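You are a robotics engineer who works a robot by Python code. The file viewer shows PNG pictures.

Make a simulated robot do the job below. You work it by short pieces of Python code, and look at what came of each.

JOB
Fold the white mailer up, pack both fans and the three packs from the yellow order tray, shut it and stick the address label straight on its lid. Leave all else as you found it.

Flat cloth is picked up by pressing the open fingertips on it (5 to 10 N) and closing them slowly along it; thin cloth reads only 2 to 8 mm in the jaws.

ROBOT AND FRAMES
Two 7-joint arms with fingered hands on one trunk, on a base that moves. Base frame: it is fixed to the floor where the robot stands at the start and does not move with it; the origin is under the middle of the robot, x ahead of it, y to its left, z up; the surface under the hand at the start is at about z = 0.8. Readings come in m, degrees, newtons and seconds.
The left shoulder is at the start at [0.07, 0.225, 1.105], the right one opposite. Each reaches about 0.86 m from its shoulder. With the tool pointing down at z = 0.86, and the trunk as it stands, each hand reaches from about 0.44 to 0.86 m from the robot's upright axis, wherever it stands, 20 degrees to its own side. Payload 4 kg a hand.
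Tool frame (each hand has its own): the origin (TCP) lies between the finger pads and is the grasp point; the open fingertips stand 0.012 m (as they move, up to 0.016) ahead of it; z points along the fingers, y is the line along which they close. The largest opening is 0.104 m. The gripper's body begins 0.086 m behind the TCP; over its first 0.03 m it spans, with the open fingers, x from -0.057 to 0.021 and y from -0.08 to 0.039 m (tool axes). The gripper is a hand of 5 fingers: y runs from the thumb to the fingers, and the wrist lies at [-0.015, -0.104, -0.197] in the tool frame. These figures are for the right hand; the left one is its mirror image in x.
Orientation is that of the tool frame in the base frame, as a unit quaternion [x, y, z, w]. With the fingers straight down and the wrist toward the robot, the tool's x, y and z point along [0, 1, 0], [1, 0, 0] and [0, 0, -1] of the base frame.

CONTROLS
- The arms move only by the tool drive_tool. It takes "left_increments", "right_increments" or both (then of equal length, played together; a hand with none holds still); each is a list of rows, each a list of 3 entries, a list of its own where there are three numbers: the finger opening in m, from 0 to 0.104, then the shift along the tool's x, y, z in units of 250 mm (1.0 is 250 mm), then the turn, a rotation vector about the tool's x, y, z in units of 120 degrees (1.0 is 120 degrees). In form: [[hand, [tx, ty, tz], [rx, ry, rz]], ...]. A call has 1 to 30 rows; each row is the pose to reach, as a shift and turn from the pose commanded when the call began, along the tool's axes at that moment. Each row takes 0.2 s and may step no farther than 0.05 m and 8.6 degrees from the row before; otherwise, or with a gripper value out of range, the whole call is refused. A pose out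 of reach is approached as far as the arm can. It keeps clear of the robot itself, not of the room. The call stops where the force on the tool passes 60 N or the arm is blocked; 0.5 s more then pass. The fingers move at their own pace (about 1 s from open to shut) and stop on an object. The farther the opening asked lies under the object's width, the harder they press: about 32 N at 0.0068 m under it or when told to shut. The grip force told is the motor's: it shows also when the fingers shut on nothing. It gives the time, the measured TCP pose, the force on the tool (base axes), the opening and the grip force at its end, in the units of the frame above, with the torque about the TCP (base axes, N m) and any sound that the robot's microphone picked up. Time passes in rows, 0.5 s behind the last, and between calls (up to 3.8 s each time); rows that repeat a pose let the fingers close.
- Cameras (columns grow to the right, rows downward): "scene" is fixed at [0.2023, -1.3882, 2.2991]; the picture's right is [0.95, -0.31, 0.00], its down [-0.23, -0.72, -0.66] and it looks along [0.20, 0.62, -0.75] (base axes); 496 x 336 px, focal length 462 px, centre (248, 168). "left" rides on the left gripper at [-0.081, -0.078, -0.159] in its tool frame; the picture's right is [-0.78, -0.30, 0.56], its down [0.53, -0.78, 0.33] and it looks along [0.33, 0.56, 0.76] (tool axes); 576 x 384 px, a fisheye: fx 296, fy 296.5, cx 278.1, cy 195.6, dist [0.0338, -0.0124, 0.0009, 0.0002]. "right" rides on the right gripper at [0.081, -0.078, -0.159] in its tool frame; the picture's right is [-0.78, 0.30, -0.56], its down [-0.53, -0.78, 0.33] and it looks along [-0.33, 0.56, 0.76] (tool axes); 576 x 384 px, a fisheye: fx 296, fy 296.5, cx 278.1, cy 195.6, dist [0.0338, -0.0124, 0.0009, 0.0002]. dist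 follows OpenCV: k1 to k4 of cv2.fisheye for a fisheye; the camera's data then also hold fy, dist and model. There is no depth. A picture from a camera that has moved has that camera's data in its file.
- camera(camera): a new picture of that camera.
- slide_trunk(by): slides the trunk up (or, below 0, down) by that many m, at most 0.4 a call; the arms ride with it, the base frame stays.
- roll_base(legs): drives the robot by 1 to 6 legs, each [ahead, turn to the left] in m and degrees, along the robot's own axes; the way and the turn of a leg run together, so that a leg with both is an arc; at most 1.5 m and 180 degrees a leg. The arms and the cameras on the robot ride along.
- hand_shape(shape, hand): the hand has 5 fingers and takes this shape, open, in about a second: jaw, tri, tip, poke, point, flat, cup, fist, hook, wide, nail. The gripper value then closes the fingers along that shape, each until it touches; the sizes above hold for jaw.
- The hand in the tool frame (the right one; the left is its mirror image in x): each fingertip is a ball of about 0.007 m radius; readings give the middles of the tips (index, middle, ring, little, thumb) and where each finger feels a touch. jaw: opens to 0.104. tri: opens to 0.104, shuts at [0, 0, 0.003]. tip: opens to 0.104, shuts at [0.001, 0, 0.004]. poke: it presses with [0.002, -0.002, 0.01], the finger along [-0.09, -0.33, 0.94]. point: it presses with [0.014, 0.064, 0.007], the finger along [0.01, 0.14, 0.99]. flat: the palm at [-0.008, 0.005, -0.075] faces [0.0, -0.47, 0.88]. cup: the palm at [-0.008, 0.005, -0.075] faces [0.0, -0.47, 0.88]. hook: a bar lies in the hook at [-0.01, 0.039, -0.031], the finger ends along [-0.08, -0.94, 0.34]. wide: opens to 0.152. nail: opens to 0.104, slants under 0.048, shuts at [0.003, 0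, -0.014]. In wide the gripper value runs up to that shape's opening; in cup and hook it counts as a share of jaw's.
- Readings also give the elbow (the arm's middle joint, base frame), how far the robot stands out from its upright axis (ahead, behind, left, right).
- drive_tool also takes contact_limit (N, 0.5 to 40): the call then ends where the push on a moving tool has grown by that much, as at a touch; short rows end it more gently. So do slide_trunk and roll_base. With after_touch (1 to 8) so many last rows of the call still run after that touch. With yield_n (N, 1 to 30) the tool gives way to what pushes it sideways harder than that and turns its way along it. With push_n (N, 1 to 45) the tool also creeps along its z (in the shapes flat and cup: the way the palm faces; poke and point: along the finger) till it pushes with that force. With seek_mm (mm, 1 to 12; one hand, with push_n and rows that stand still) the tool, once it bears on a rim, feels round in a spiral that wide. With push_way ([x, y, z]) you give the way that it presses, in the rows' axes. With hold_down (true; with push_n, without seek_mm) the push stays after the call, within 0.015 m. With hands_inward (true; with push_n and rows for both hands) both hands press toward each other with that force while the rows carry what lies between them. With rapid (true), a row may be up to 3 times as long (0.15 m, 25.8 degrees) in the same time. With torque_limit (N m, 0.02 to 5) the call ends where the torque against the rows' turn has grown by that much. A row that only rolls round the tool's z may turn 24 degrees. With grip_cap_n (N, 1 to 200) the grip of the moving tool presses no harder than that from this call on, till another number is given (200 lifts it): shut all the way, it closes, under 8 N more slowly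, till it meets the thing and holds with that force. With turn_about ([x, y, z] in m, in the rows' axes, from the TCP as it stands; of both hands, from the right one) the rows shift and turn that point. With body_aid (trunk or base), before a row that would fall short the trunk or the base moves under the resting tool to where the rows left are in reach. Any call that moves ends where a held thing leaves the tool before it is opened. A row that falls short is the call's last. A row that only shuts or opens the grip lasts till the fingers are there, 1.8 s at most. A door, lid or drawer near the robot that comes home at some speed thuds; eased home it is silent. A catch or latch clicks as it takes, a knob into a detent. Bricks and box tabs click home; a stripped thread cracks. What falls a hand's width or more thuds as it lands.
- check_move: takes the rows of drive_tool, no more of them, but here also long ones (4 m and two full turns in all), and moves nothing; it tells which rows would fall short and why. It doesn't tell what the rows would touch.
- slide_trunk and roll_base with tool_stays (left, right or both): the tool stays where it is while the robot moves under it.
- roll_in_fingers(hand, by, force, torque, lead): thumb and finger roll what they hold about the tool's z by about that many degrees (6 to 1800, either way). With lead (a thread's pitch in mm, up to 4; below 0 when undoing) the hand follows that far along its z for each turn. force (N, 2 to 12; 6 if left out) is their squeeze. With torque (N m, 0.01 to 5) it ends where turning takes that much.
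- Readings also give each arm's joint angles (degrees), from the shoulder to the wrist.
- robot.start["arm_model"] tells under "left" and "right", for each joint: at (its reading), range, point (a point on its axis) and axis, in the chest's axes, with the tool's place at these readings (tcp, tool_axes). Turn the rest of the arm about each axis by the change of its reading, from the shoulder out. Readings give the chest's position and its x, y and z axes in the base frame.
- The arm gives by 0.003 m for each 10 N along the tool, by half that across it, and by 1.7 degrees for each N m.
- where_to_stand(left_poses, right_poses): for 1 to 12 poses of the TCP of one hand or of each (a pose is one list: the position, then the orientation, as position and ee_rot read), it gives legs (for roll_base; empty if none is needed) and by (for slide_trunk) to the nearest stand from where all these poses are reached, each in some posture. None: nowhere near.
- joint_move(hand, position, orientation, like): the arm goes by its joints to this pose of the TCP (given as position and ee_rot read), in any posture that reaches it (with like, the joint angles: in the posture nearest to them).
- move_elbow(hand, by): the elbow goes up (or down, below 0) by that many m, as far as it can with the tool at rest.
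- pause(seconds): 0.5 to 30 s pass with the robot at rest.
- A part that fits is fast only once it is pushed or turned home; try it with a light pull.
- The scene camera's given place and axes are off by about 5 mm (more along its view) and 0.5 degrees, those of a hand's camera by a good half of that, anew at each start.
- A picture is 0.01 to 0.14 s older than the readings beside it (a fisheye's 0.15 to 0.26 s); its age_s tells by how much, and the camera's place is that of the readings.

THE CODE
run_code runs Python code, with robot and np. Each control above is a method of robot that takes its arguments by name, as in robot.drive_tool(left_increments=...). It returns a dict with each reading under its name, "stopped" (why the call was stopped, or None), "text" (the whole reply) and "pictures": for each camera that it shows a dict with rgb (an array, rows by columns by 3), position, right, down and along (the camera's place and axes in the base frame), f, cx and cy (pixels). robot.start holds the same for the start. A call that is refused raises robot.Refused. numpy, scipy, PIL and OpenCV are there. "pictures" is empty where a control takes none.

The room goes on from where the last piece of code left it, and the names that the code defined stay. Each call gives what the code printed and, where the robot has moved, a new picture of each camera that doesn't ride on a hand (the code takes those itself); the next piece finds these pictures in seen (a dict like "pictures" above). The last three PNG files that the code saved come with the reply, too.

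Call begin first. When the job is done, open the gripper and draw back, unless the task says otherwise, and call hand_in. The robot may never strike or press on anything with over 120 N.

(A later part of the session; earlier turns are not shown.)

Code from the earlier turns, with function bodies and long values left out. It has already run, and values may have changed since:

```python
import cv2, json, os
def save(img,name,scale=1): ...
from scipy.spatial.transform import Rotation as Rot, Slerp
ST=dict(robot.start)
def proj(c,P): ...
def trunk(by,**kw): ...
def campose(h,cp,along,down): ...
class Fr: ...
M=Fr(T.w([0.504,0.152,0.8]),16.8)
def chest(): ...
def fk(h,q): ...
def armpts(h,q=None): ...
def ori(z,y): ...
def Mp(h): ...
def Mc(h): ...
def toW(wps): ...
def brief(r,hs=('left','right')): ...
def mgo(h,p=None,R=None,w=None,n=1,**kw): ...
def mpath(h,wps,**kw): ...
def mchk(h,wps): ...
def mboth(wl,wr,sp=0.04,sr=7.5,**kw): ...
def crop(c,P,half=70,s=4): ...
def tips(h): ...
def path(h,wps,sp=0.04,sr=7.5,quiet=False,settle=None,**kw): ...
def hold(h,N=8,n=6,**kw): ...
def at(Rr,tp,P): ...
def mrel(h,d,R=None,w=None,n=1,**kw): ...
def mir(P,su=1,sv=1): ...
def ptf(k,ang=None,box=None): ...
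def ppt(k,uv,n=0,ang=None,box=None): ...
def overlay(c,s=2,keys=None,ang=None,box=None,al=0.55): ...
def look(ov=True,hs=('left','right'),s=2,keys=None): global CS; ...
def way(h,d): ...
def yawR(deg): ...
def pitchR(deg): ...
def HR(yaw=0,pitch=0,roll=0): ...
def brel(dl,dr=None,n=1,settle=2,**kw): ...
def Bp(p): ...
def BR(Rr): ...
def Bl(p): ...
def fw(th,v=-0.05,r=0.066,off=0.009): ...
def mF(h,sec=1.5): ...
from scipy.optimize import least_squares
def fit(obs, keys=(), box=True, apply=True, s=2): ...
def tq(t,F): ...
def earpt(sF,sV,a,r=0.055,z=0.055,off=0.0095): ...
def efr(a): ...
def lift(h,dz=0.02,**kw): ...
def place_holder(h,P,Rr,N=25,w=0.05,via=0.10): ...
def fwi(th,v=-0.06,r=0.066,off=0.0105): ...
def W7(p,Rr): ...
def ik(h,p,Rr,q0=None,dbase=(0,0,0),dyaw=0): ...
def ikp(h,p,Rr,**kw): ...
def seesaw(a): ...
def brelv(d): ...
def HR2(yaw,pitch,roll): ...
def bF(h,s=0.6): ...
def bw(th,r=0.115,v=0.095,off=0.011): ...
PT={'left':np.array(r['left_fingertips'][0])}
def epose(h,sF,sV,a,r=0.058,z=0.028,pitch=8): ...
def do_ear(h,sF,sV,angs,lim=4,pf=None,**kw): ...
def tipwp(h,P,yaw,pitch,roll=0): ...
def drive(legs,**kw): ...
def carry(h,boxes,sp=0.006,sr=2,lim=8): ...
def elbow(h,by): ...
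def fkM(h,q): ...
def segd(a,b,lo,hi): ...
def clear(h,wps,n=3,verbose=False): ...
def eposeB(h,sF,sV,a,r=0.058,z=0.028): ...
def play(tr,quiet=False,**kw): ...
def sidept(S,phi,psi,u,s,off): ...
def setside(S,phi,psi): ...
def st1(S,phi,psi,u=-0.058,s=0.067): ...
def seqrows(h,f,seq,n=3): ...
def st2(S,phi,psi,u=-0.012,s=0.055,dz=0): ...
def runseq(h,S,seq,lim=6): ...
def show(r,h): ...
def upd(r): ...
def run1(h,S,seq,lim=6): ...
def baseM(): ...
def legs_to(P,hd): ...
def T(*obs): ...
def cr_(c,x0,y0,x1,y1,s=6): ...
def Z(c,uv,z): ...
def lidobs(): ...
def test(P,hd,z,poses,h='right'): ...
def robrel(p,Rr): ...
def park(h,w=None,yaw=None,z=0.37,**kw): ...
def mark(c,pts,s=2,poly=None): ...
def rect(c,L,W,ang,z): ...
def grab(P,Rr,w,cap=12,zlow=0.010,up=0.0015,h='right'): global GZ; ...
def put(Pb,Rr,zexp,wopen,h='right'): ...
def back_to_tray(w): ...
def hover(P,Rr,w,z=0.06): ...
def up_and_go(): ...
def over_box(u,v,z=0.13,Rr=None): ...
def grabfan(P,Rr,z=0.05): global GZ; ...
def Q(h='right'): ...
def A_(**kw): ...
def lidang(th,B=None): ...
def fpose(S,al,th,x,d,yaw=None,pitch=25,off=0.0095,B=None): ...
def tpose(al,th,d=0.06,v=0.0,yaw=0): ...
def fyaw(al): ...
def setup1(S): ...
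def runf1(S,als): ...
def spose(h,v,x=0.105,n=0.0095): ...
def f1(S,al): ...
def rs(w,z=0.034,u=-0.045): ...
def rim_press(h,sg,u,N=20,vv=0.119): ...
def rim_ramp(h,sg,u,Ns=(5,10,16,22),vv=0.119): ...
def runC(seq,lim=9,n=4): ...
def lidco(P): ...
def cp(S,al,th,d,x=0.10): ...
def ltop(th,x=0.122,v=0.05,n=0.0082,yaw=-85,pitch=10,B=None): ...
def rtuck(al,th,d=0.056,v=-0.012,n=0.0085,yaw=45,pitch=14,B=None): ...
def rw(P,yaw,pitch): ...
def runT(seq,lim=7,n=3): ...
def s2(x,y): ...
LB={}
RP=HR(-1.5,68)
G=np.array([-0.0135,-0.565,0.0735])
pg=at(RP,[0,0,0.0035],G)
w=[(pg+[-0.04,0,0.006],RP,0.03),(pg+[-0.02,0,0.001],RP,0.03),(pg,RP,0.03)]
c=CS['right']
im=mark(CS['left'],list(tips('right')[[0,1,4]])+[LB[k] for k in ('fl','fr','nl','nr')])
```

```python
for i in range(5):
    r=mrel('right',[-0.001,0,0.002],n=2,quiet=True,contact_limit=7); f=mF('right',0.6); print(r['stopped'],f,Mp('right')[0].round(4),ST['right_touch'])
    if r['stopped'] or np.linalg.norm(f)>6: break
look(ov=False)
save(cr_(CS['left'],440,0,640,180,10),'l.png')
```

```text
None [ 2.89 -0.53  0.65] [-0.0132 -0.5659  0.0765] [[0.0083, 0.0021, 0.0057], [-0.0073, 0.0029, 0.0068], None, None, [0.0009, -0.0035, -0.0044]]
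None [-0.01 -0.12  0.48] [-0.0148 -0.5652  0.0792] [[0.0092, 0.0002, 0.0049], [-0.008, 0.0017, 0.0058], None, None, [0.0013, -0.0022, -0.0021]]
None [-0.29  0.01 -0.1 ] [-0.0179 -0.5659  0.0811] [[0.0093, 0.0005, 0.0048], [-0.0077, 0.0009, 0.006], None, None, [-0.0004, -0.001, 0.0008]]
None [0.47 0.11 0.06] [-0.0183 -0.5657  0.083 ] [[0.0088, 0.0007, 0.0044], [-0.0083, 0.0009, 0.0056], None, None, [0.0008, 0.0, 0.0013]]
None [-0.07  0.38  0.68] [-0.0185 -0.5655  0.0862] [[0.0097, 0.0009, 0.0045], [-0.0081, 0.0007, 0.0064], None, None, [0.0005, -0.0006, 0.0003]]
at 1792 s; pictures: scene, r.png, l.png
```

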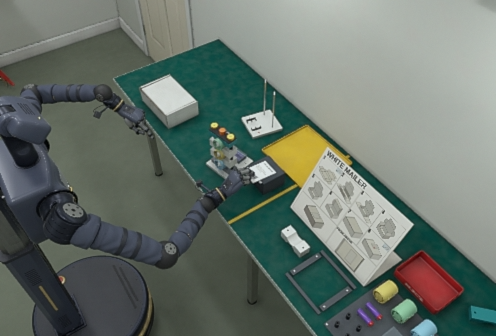

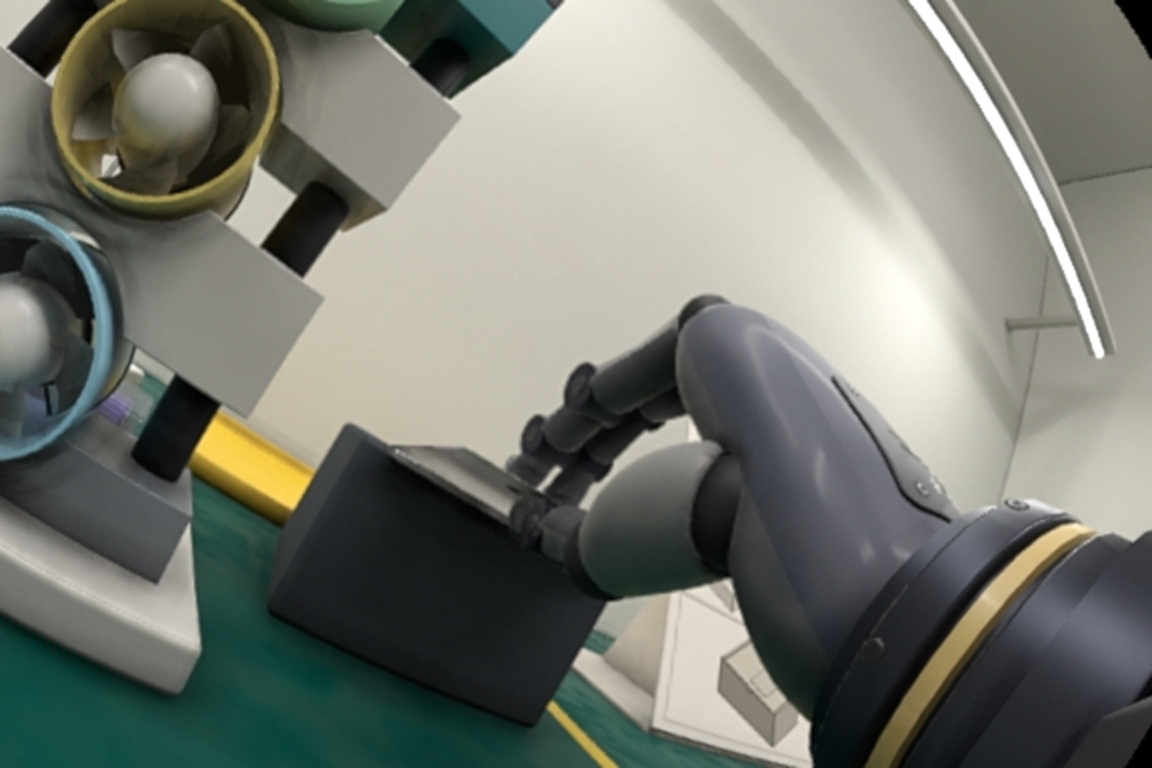

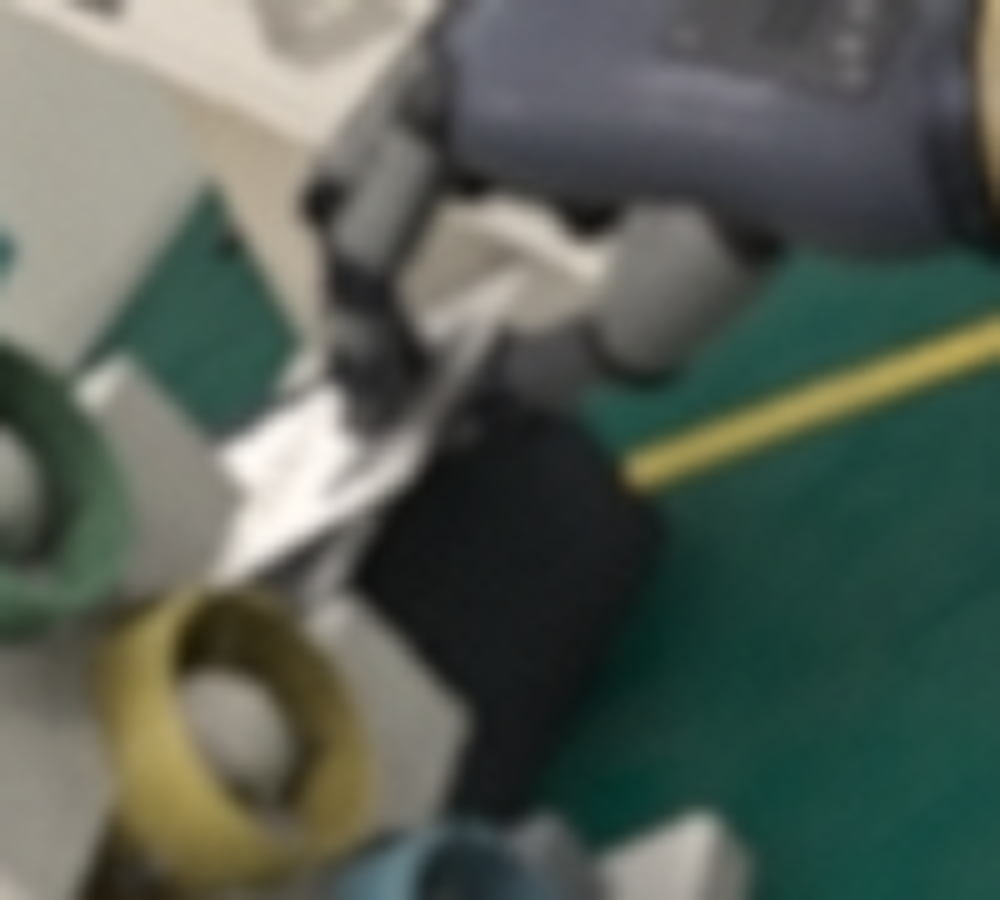

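```python
for i in range(5):
    r=mrel('right',[-0.001,0,0.01],n=4,quiet=True,contact_limit=4); f=mF('right',0.6); print(r['stopped'],f,Mp('right')[0].round(4),ST['right_touch'])
    if r['stopped'] or np.linalg.norm(f)>4: break
look(ov=False)
```

```text
None [-0.08 -0.07  0.19] [-0.0208 -0.5644  0.0951] [[0.0086, 0.0012, 0.0044], [-0.0079, 0.0007, 0.0048], None, None, [0.0005, -0.0008, 0.0003]]
None [0.05 0.23 0.38] [-0.0219 -0.5656  0.1064] [[0.0095, -0.0002, 0.0035], [-0.0092, -0.0001, 0.0044], None, None, [-0.0008, -0.0005, 0.0019]]
None [-0.35  0.05  0.08] [-0.0228 -0.5662  0.1165] [[0.0085, 0.0002, 0.0032], [-0.0092, -0.0003, 0.0028], None, None, [0.0002, 0.0003, 0.0022]]
None [-0.6  -0.13 -0.42] [-0.0223 -0.5662  0.1256] [[0.0079, 0.0002, 0.0033], [-0.0072, 0.0002, 0.0035], None, None, [-0.0007, 0.0009, 0.0025]]
None [ 0.03 -0.06  0.17] [-0.0254 -0.5657  0.1351] [[0.009, 0.0004, 0.0031], [-0.0093, 0.001, 0.0037], None, None, [0.0003, -0.0005, 0.0028]]
at 1800 s; pictures: scene, l.png, r.png
```

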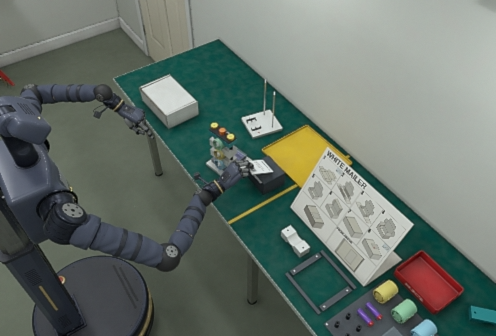

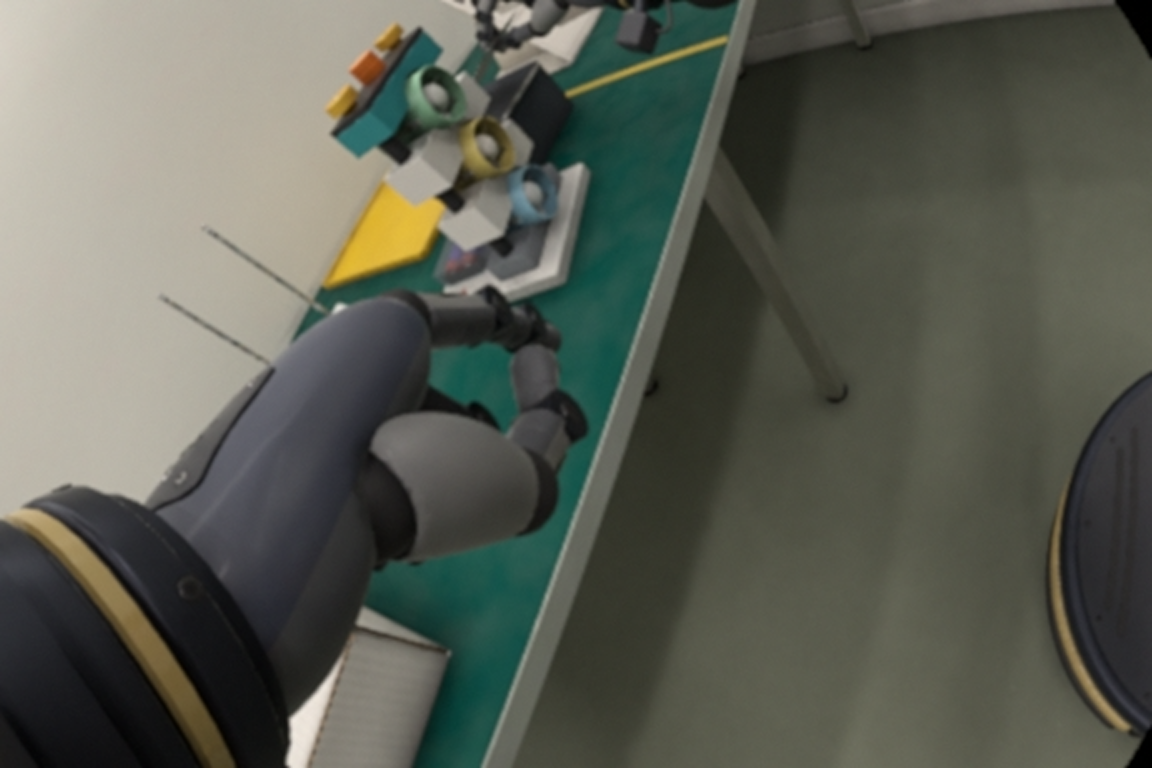

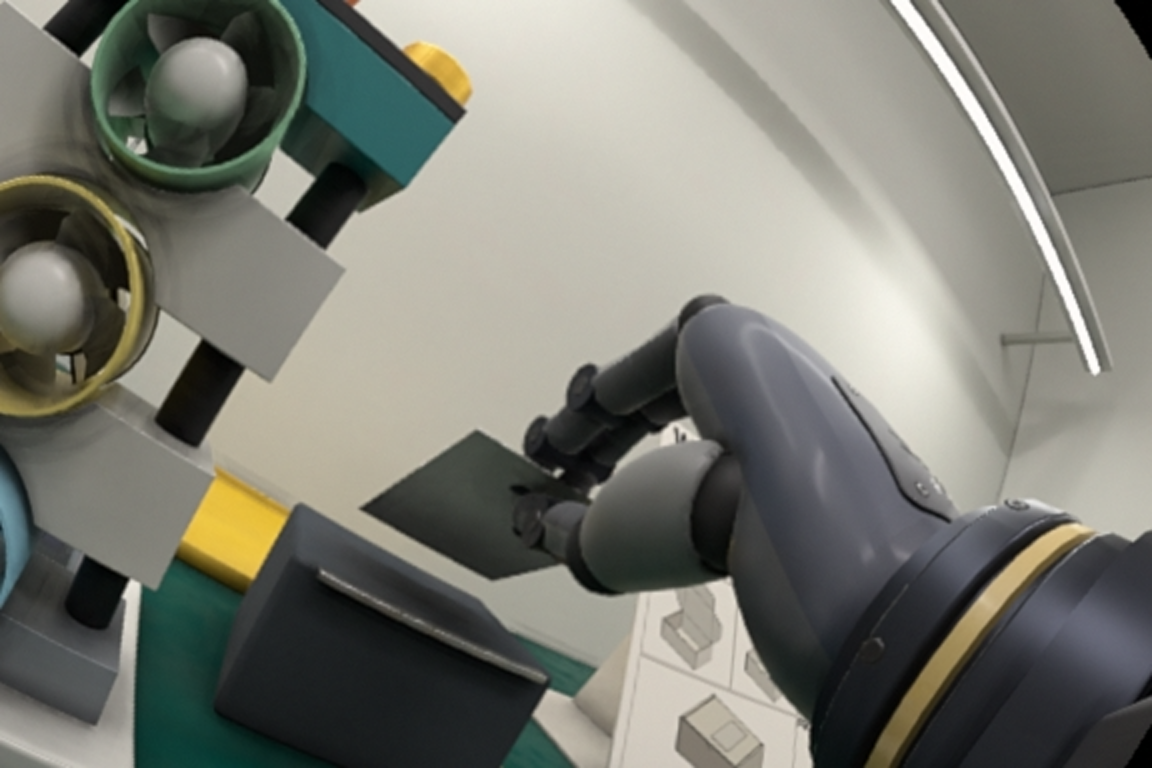

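```python
w=[(Mc('right')[0]+[-0.02,0,0.015],None,None),(np.array([-0.24,-0.565,0.17]),HR(-1.5,64),None)]
if mchk('right',w) and clear('right',w)>0.02:
    r=mpath('right',w,sp=0.015,sr=3,quiet=True); print(r['stopped'],Q('right'),ST['right_touch'])
upd(robot.pause(seconds=0.6))
look(ov=False)
save(cr_(CS['right'],330,390,650,630,8),'a.png')
```

```text
right every row is in reach
right clearance {'tower': (np.float64(0.058), array([-0.04, -0.56,  0.15])), 'rod1': (np.float64(0.475), array([-0.04, -0.56,  0.15])), 'rod2': (np.float64(0.406), array([-0.04, -0.56,  0.15])), 'board': (np.float64(0.176), array([-0.04, -0.56,  0.15])), 'printer': (np.float64(0.078), array([-0.04, -0.56,  0.15]))}
None [ 38  57 -72 130 -50 -71  98] [[0.008, 0.0009, 0.0033], [-0.0092, 0.0012, 0.0049], None, None, [-0.0002, -0.0002, 0.0039]]
at 1805 s; pictures: scene, l.png, r.png, a.png
```

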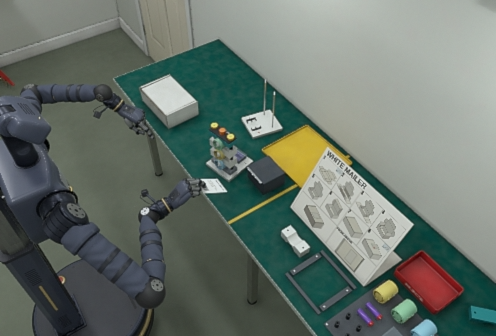

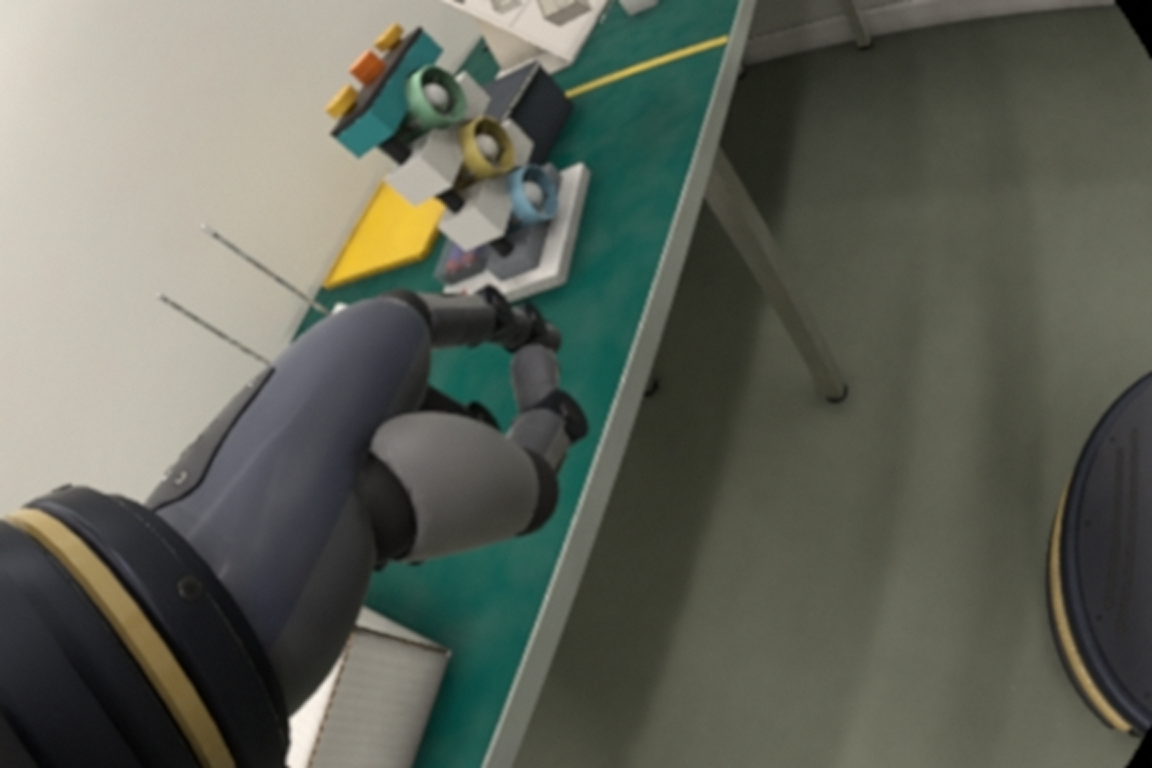

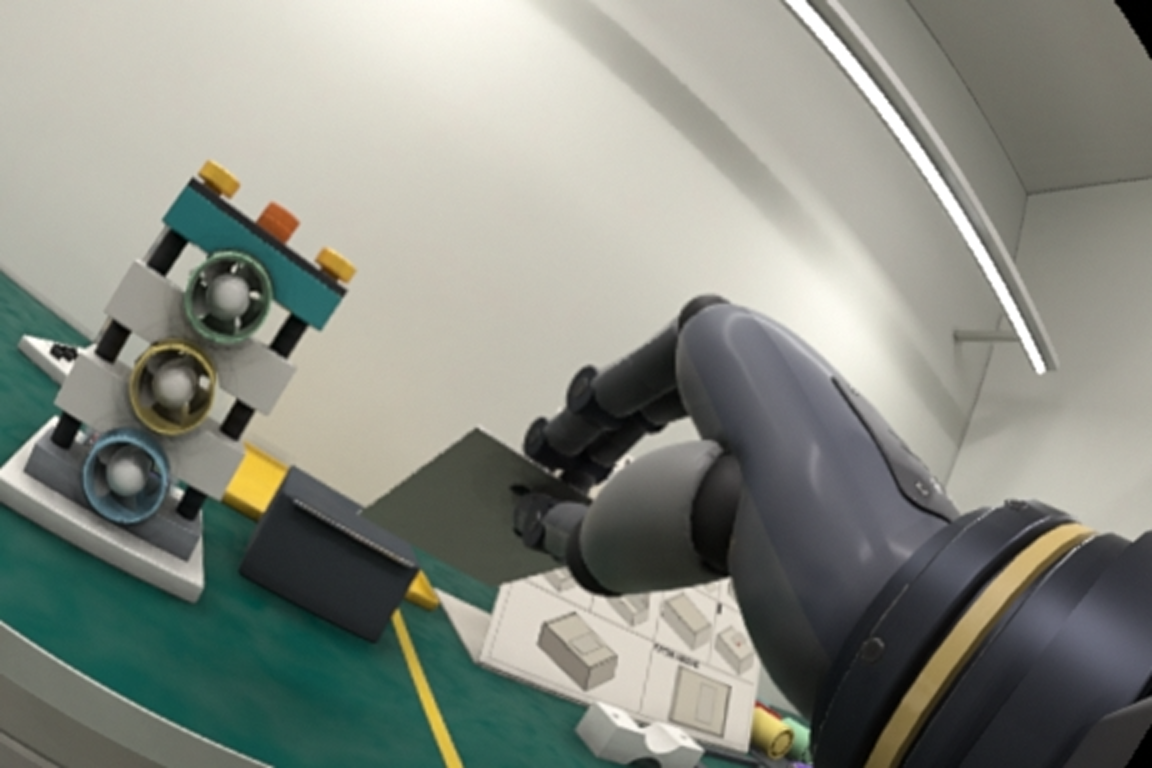

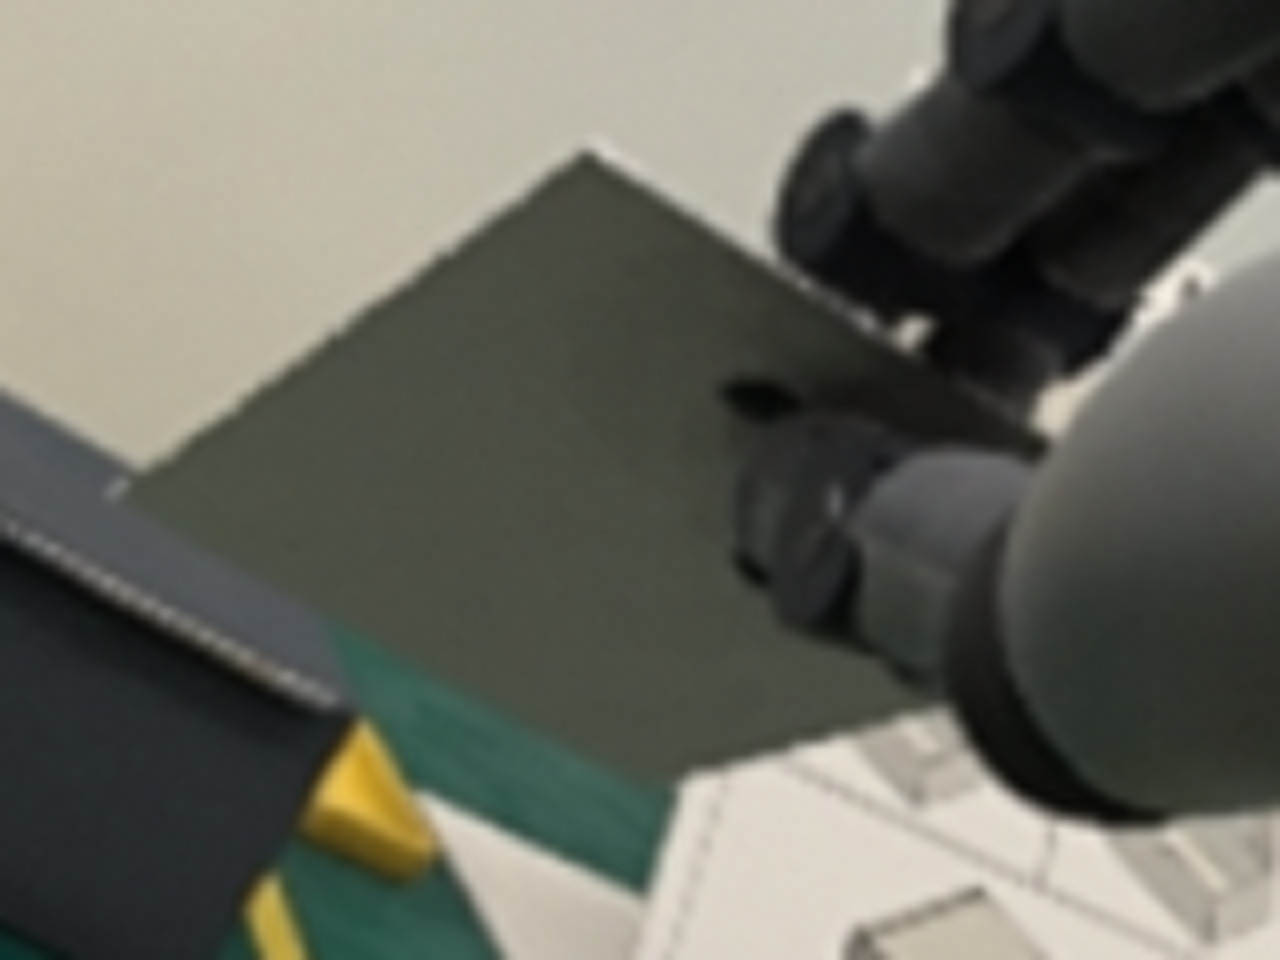

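```python
b,h0=baseM(); cz=M.l(chest()[0])[2]
Rl=HR(-60,15)
for P,hd,z in (((-0.76,0.15),0,0.38),((-0.74,0.18),0,0.38),((-0.72,0.15),0,0.38)):
    test(P,hd,z,{'place':(np.array([-0.09,0.053,0.12]),HR(2.3,72)),'out':(np.array([-0.18,0.053,0.12]),HR(2.3,72))})
    test(P,hd,z,{'far':(at(Rl,PT['left'],[-0.005,0.055,0.09]),Rl),'farR':(at(Rl,PT['left'],[-0.005,0.02,0.09]),Rl),'near':(at(Rl,PT['left'],[-0.1,0.055,0.09]),Rl)},h='left')
```

```text
stand (-0.76, 0.15) 0 0.38
   place [ 45.  28. -79.  86. -68. -65. 117.] err 0 0 elbow [-0.48 -0.22  0.17] tower 0.345
   out [ 38.  34. -82. 103. -71. -73. 109.] err 0 0 elbow [-0.51 -0.25  0.16] tower 0.382
stand (-0.76, 0.15) 0 0.38
   far [ 68.  -0. -51.  28.  86. -49. -55.] err 0 0 elbow [-0.38  0.35  0.27] tower 0.558
   farR [ 71.  -7. -50.  18.  87. -47. -58.] err 0 0 elbow [-0.38  0.32  0.29] tower 0.523
   near [ 54.  16. -53.  72.  68. -50. -24.] err 0 0 elbow [-0.42  0.45  0.2 ] tower 0.564
stand (-0.74, 0.18) 0 0.38
   place [ 43.  34. -79.  92. -69. -65. 117.] err 0 0 elbow [-0.47 -0.22  0.17] tower 0.344
   out [ 35.  40. -82. 108. -73. -74. 110.] err 0 0 elbow [-0.51 -0.25  0.17] tower 0.382
stand (-0.74, 0.18) 0 0.38
   far [ 69.   3. -66.  38.  93. -43. -44.] err 0 0 elbow [-0.36  0.4   0.27] tower 0.558
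   farR [ 70.  -3. -66.  31.  93. -42. -45.] err 0 0 elbow [-0.36  0.36  0.27] tower 0.523
   near [ 60.  18. -68.  76.  70. -42. -13.] err 0 0 elbow [-0.39  0.49  0.23] tower 0.564
stand (-0.72, 0.15) 0 0.38
   place [ 41.  31. -80.  94. -69. -68. 113.] err 0 0 elbow [-0.45 -0.23  0.16] tower 0.326
   out [ 34.  36. -83. 109. -74. -77. 106.] err 0 0 elbow [-0.49 -0.26  0.15] tower 0.362
stand (-0.72, 0.15) 0 0.38
   far [ 66.  12. -68.  52.  90. -42. -37.] err 0 0 elbow [-0.35  0.42  0.26] tower 0.558
   farR [ 67.   7. -69.  48.  89. -41. -35.] err 0 0 elbow [-0.34  0.39  0.26] tower 0.523
   near [ 60.  25. -70.  84.  70. -41. -10.] err 0 0 elbow [-0.38  0.49  0.23] tower 0.564
at 1805 s; pictures: none, as the robot has not moved
```

```python
trunk(0.05)
r=drive([[-0.08,0]])
lg=legs_to((-0.79,0.15),0); print(lg)
r=drive(lg)
print(ST['right_touch'])
look(ov=False)
```

```text
t=1805.9 stopped=None
  left pM=[-0.2964 -0.1475  0.1803] FM=[ 0.2 -0.5  0.2] MM=[-0.02  0.02 -0.01] w=0.0001 g=0.2 q=[ 44  71 -44 121  85 -52  -8]
  right pM=[-0.2414 -0.5657  0.2184] FM=[0.7 0.1 0.2] MM=[ 0.02 -0.02  0.04] w=0.0008 g=7.0 q=[ 39  57 -72 130 -50 -71  98]
  > right_touch: [[0.009, 0.001, 0.0032], [-0.008, 0.0001, 0.0028], -, -, [-0.0003, -0.0001, 0.003]]
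t=1807.1 stopped=None
  left pM=[-0.3725 -0.1469  0.1791] FM=[0.9 0.  0.2] MM=[-0.02  0.01 -0.02] w=0.0001 g=0.3 q=[ 44  71 -44 121  85 -52  -8]
  right pM=[-0.3149 -0.5641  0.217 ] FM=[ 0.7 -0.1  0.1] MM=[-0.03 -0.    0.  ] w=0.0004 g=7.0 q=[ 39  57 -72 130 -50 -71  98]
  > right_touch: [[0.009, 0.0011, 0.0032], [-0.0096, -0.0002, 0.0028], -, -, [-0.0003, 0.0, 0.0025]]
base in M [-0.8558 -0.3582] -1.0
[[0, 83.61823532101397], [0.5124314027236903, 0], [0, -82.61823532101397]]
t=1817.3 stopped=None
  left pM=[-0.3228  0.3854  0.1801] FM=[-0.3 -0.2  0.6] MM=[0.02 0.04 0.02] w=0.0001 g=0.0 q=[ 44  71 -44 121  85 -52  -8]
  right pM=[-0.2494 -0.0277  0.2205] FM=[ 0.1 -0.1 -0.1] MM=[-0.02  0.03  0.  ] w=0.0000 g=7.2 q=[ 38  57 -72 130 -50 -71  98]
  > right_touch: [[0.008, 0.0002, 0.0031], [-0.0081, -0.0006, 0.0038], -, -, [0.0007, 0.0005, 0.0029]]
base in M [-0.7973  0.1546] 1.3
[[0.008, 0.0002, 0.0031], [-0.0081, -0.0006, 0.0038], None, None, [0.0007, 0.0005, 0.0029]]
at 1817 s; pictures: scene, l.png, r.png
```

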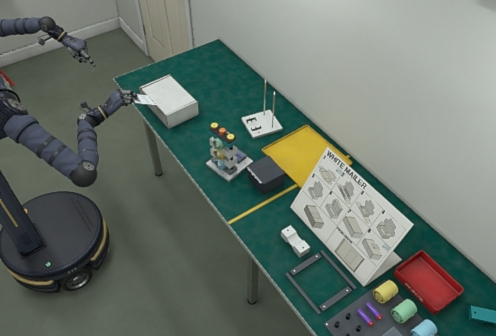

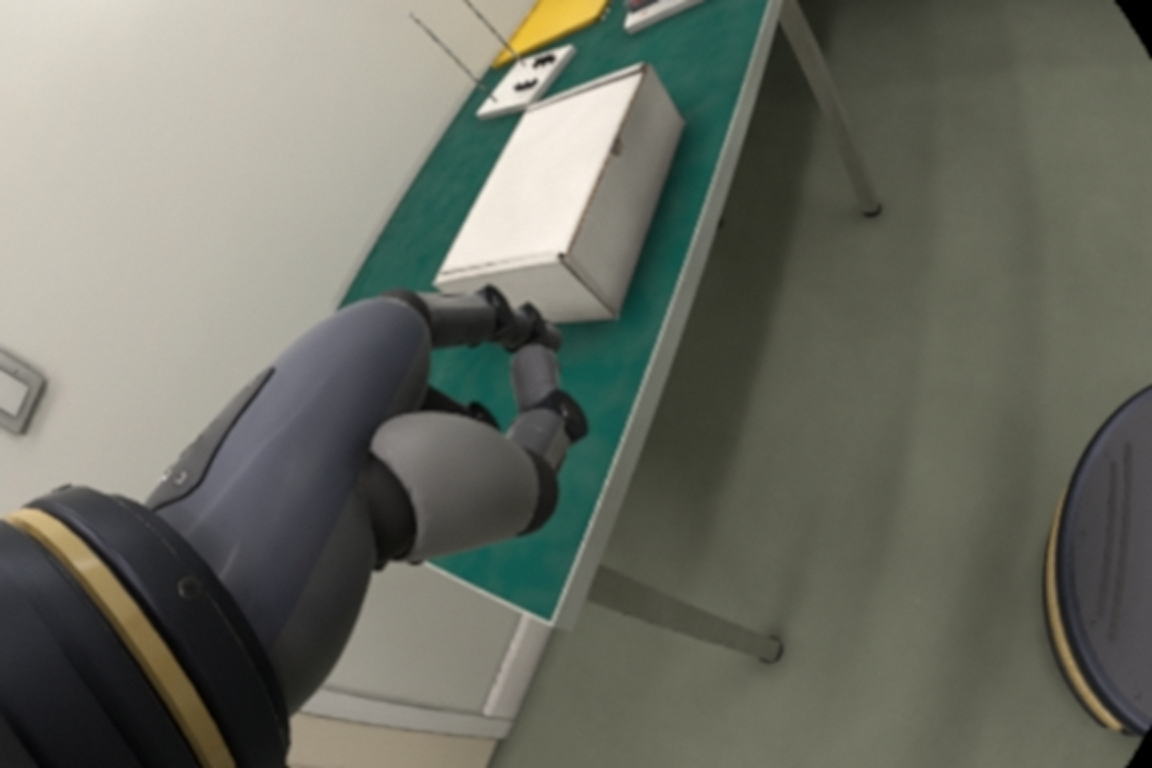

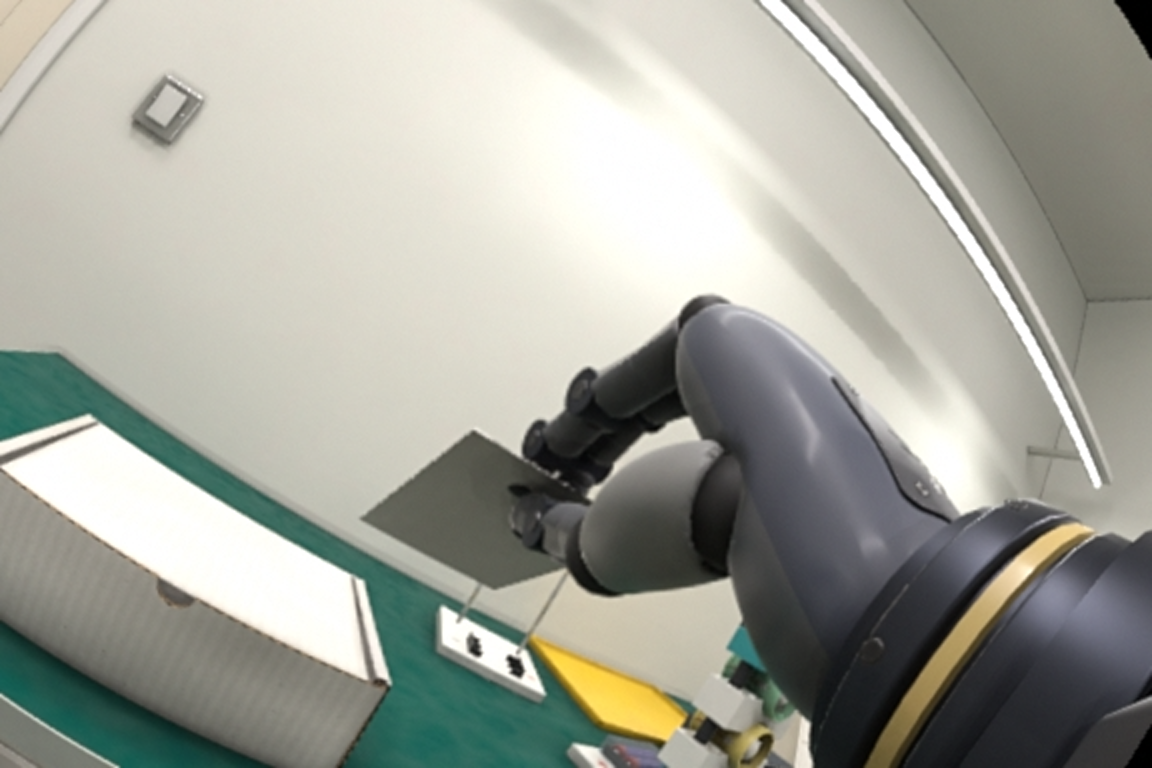

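```python
r=drive([[0.085,0]])
Rl=BR(HR(-62,8))
wl=[(at(Rl,PT['left'],Bp([-0.05,0.2,0.2])),Rl,None),(at(Rl,PT['left'],Bp([0.045,0.125,0.15])),Rl,None)]
RH=BR(HR(0,72))
wr=[(Bp([-0.09,-0.03,0.19]),RH,None),(Bp([-0.042,-0.018,0.15]),RH,None)]
if mchk('left',wl) and mchk('right',wr):
    r=mpath('left',wl,sp=0.03,sr=6,quiet=True); print(r['stopped'])
    r=mpath('right',wr,sp=0.015,sr=3,quiet=True); print(r['stopped'],Q('left'),Q('right'))
upd(robot.pause(seconds=0.6)); print(ST['right_touch'])
look(keys=['lid','base'])
```

```text
t=1818.7 stopped=None
  left pM=[-0.2345  0.3886  0.1782] FM=[0.1 0.1 0.6] MM=[-0.04  0.03 -0.01] w=0.0001 g=0.0 q=[ 44  71 -44 121  85 -52  -8]
  right pM=[-0.1591 -0.0247  0.2183] FM=[-0.4  0.2 -0.7] MM=[ 0.04 -0.02 -0.04] w=0.0000 g=7.1 q=[ 38  57 -72 130 -50 -71  97]
  > right_touch: [[0.0071, -0.0008, 0.0032], [-0.0081, -0.0001, 0.0024], -, -, [-0.0001, -0.0002, 0.0033]]
base in M [-0.708   0.1574] 1.2
left every row is in reach
right every row is in reach
None
None [ 65  24 -53  64  81 -63 -35] [ 38  36 -76 102 -68 -68 108]
[[0.0096, 0.0001, 0.0036], [-0.0095, 0.0013, 0.0047], None, None, [-0.0003, 0.0003, 0.0024]]
at 1824 s; pictures: scene, l.png, r.png
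```

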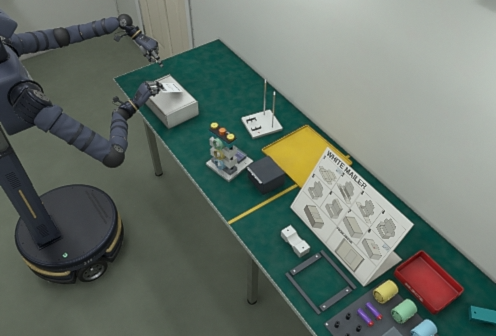

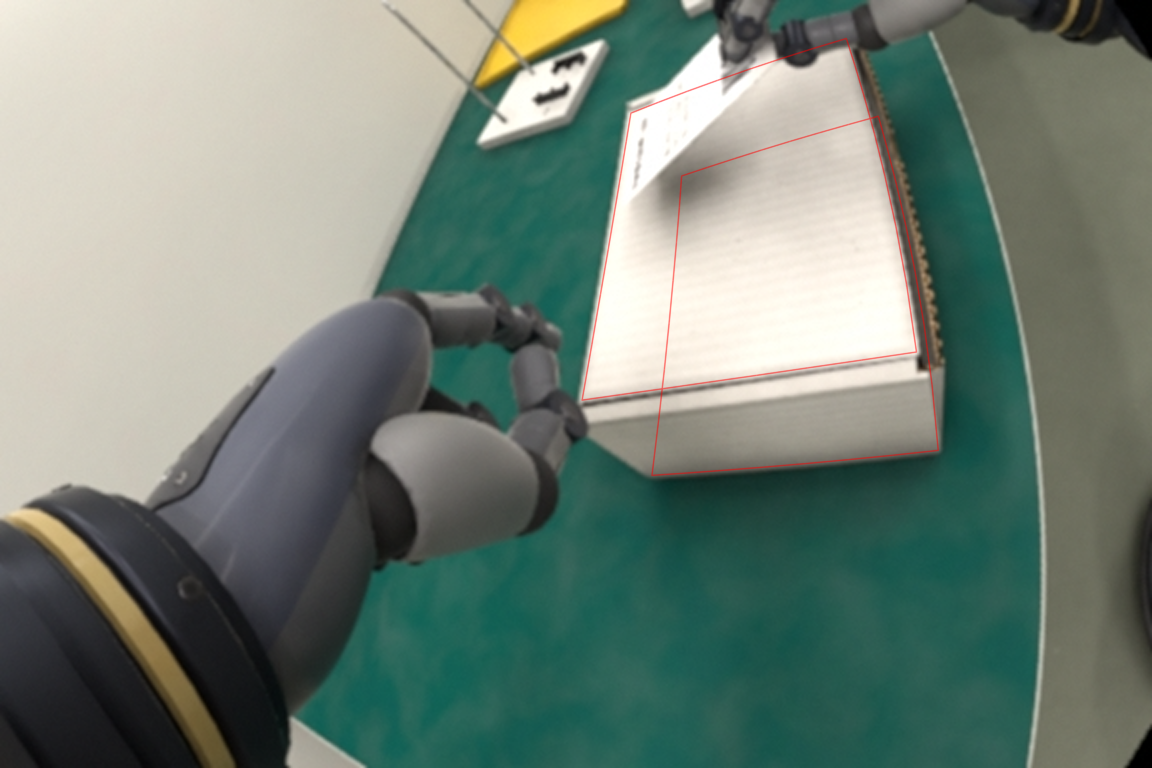

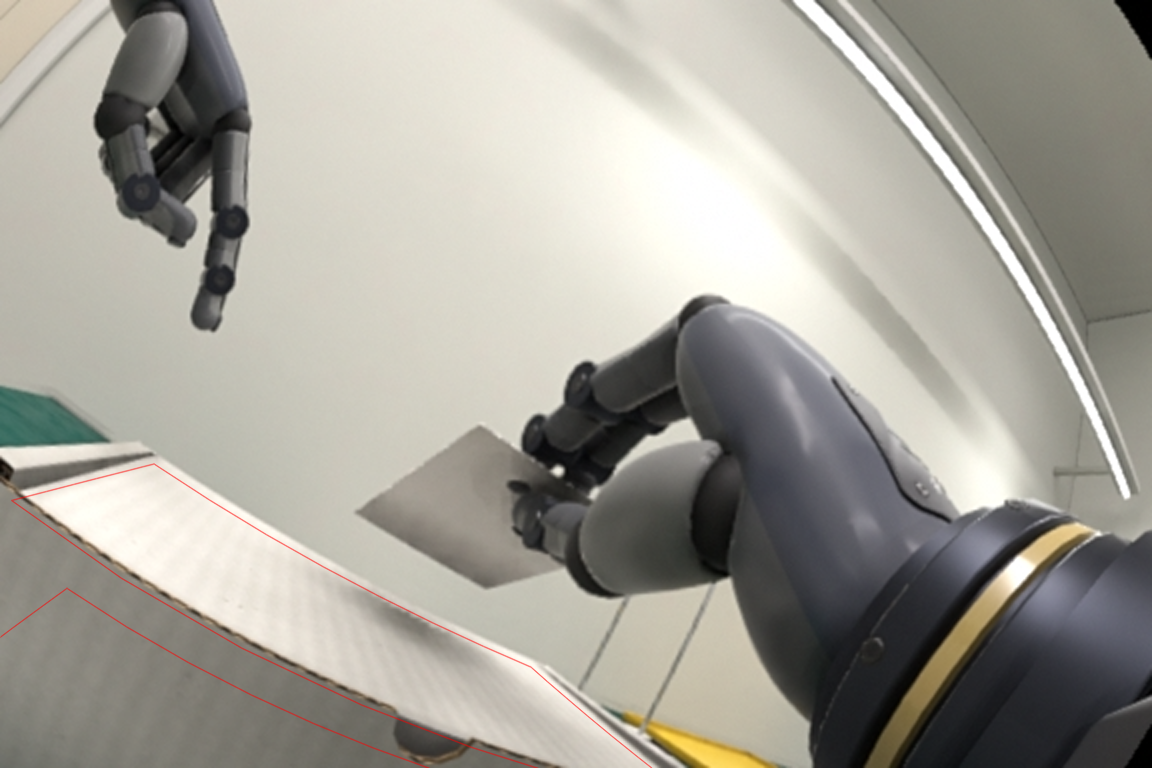

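```python
LL,LW=0.111,0.075
CO={'nl':(-LL/2,LW/2),'nr':(-LL/2,-LW/2),'fl':(LL/2,LW/2),'fr':(LL/2,-LW/2)}
def lpts(x):
    Rr=BR(Rot.from_euler('ZYX',x[3:6],degrees=True)); c0=Bp(x[:3]/1000)
    return {k:c0+Rr.apply([*v,0]) for k,v in CO.items()},Rr,c0
def lfit(obs,x0=(0,-18,130,0,22,0),pinch=True):
    p,Rh=Mp('right'); pin=p+Rh.apply([0,0,0.003])
    def f(x):
        P,Rr,c0=lpts(x)
        r=[(proj(c,M.w(P[k]))[0]+.5)*2-.5-np.array(px) for c,k,px in obs]
        if pinch: r.append([Rr.inv().apply(pin-c0)[2]*2000])
        return np.concatenate(r)
    r=least_squares(f,np.array(x0,float)); P,Rr,c0=lpts(r.x)
    print('x',r.x.round(1),'res',r.fun.round(1),'pinch in label',Rr.inv().apply(pin-c0).round(4)); print({k:Bl(v).round(4) for k,v in P.items()}); return r.x
L,Rc=CS['left'],CS['right']
oR=[(Rc,'nl',(480,425)),(Rc,'fl',(356,512)),(Rc,'fr',(487,589))]
x=lfit(oR)
P,_,_=lpts(x)
im=mark(L,list(P.values())); save(cv2.resize(im[0:240,590:830],None,fx=4,fy=4,interpolation=cv2.INTER_CUBIC),'a.png')
save(cr_(Rc,330,390,650,630,8),'b.png')
```

```text
x [ -2.1 -18.9 134.8   1.9  23.4   2.3] res [-0.   0.4 -1.2 -0.9  1.1  0.8 -0.6] pinch in label [-0.0426  0.0005 -0.0003]
{'nl': array([-0.0537,  0.0169,  0.1581]), 'nr': array([-0.0524, -0.058 ,  0.1554]), 'fl': array([0.0482, 0.0202, 0.1141]), 'fr': array([ 0.0494, -0.0547,  0.1114])}
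at 1824 s; pictures: a.png, b.png
```

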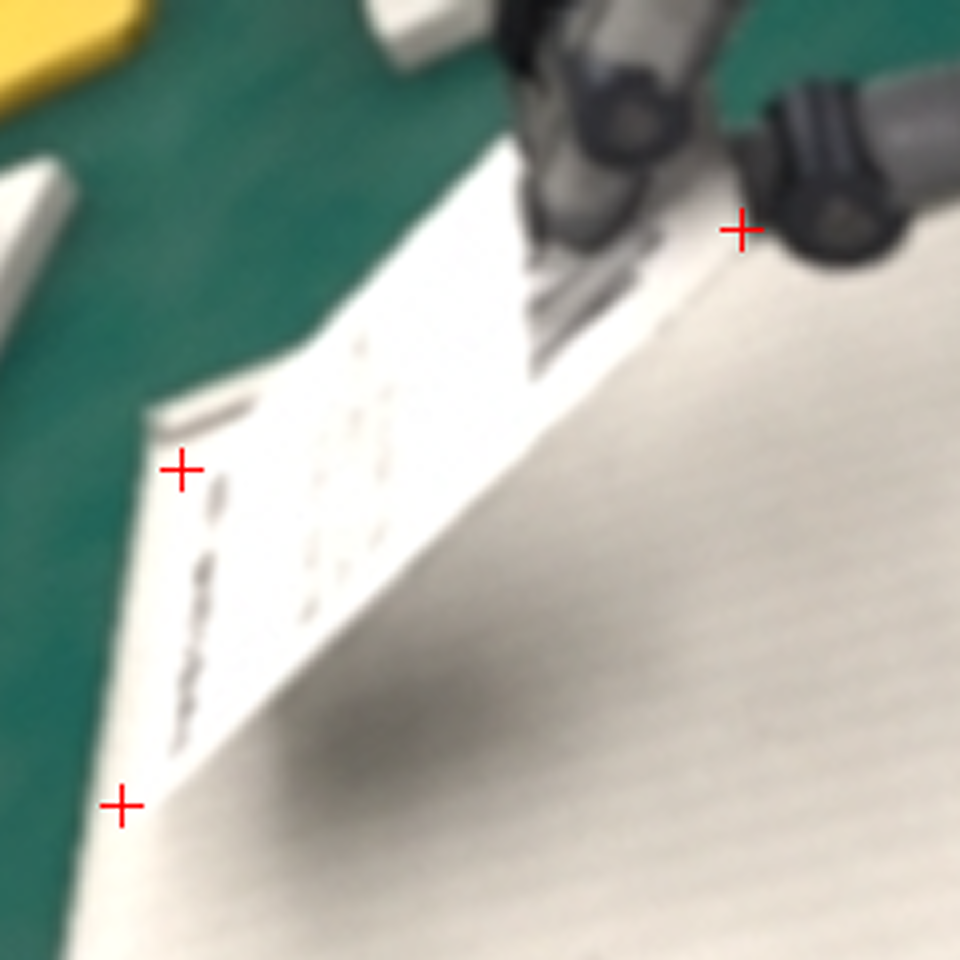

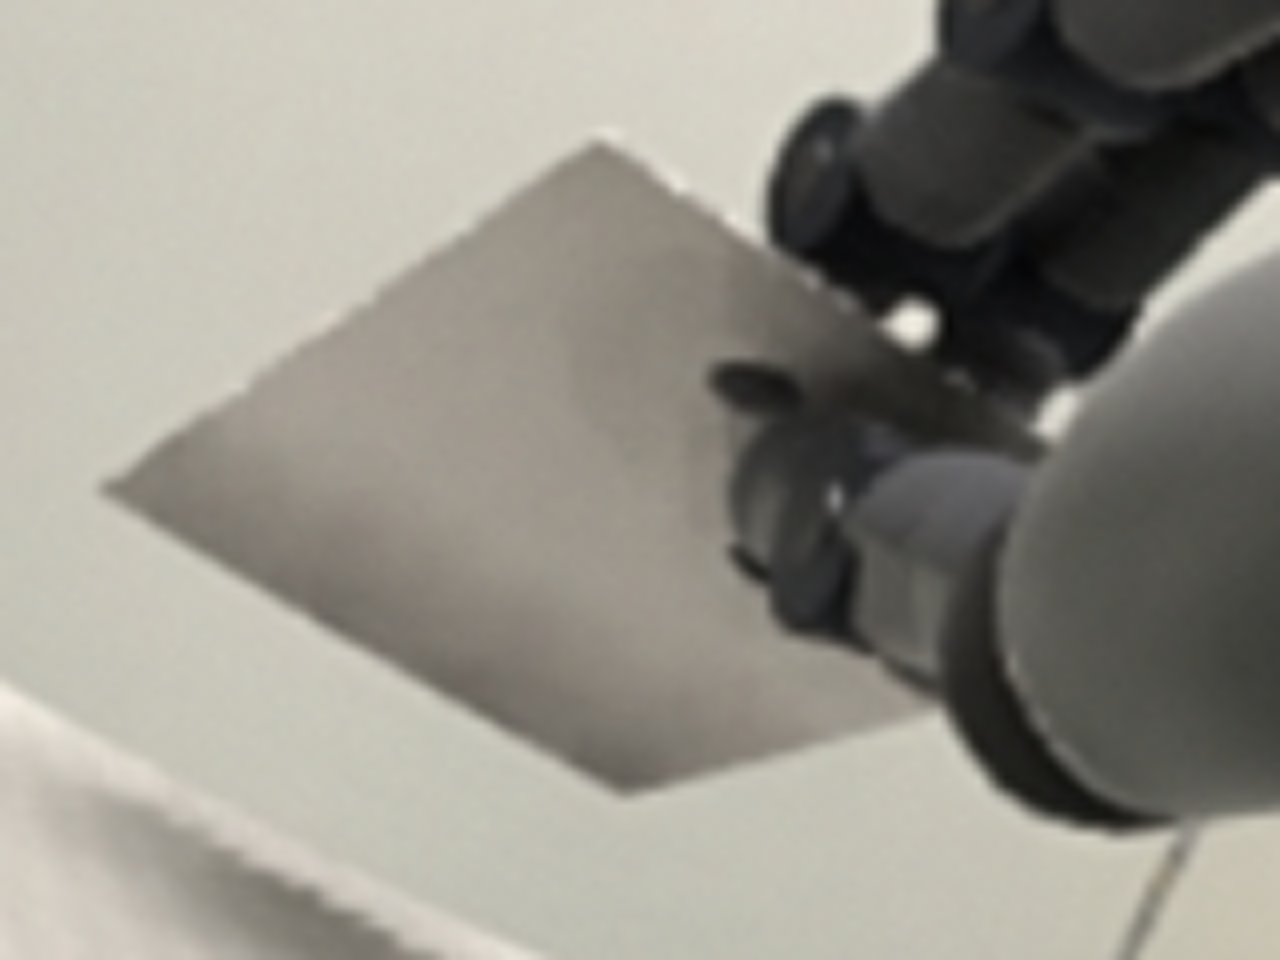

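```python
COR=[-0.9,-2.1]
FAR=np.array([0.0552,-0.0185,0.0815])
def rlab(s,pitch,dz=0):
    Rr=BR(yawR(COR[0])*Rot.from_euler('x',COR[1],degrees=True)*HR(0,pitch))
    pin=FAR+0.098*np.array([-np.cos(np.radians(s)),0,np.sin(np.radians(s))])+[0,0,dz]
    return at(Rr,[0,0,0.003],Bp(pin)),Rr
Rl=BR(HR(-72,14))
wl=[(at(Rl,PT['left'],Bp([0.05,0.06,0.135])),Rl,None)]
wr=[(*rlab(23.4,72,0.007),None)]
if mchk('left',wl) and mchk('right',wr):
    r=mpath('left',wl,sp=0.02,sr=5,quiet=True); print(r['stopped'])
    r=mpath('right',wr,sp=0.006,sr=2,quiet=True); print(r['stopped'],Q('left'),Q('right'))
upd(robot.pause(seconds=0.6)); print(ST['right_touch'],Bl(Mp('right')[0]).round(4),Bl(Mc('right')[0]).round(4))
look(keys=['lid'])
save(cr_(CS['right'],330,390,650,630,8),'b.png')
```

```text
left every row is in reach
right every row is in reach
None
None [ 66  12 -49  47  88 -63 -55] [ 38  35 -77  98 -71 -69 110]
[[0.0095, 0.0005, 0.003], [-0.0085, 0.0006, 0.0041], None, None, [0.0006, -0.0001, 0.0032]] [-0.0394 -0.0199  0.1305] [-0.0376 -0.0184  0.1283]
at 1828 s; pictures: scene, l.png, r.png, b.png
```

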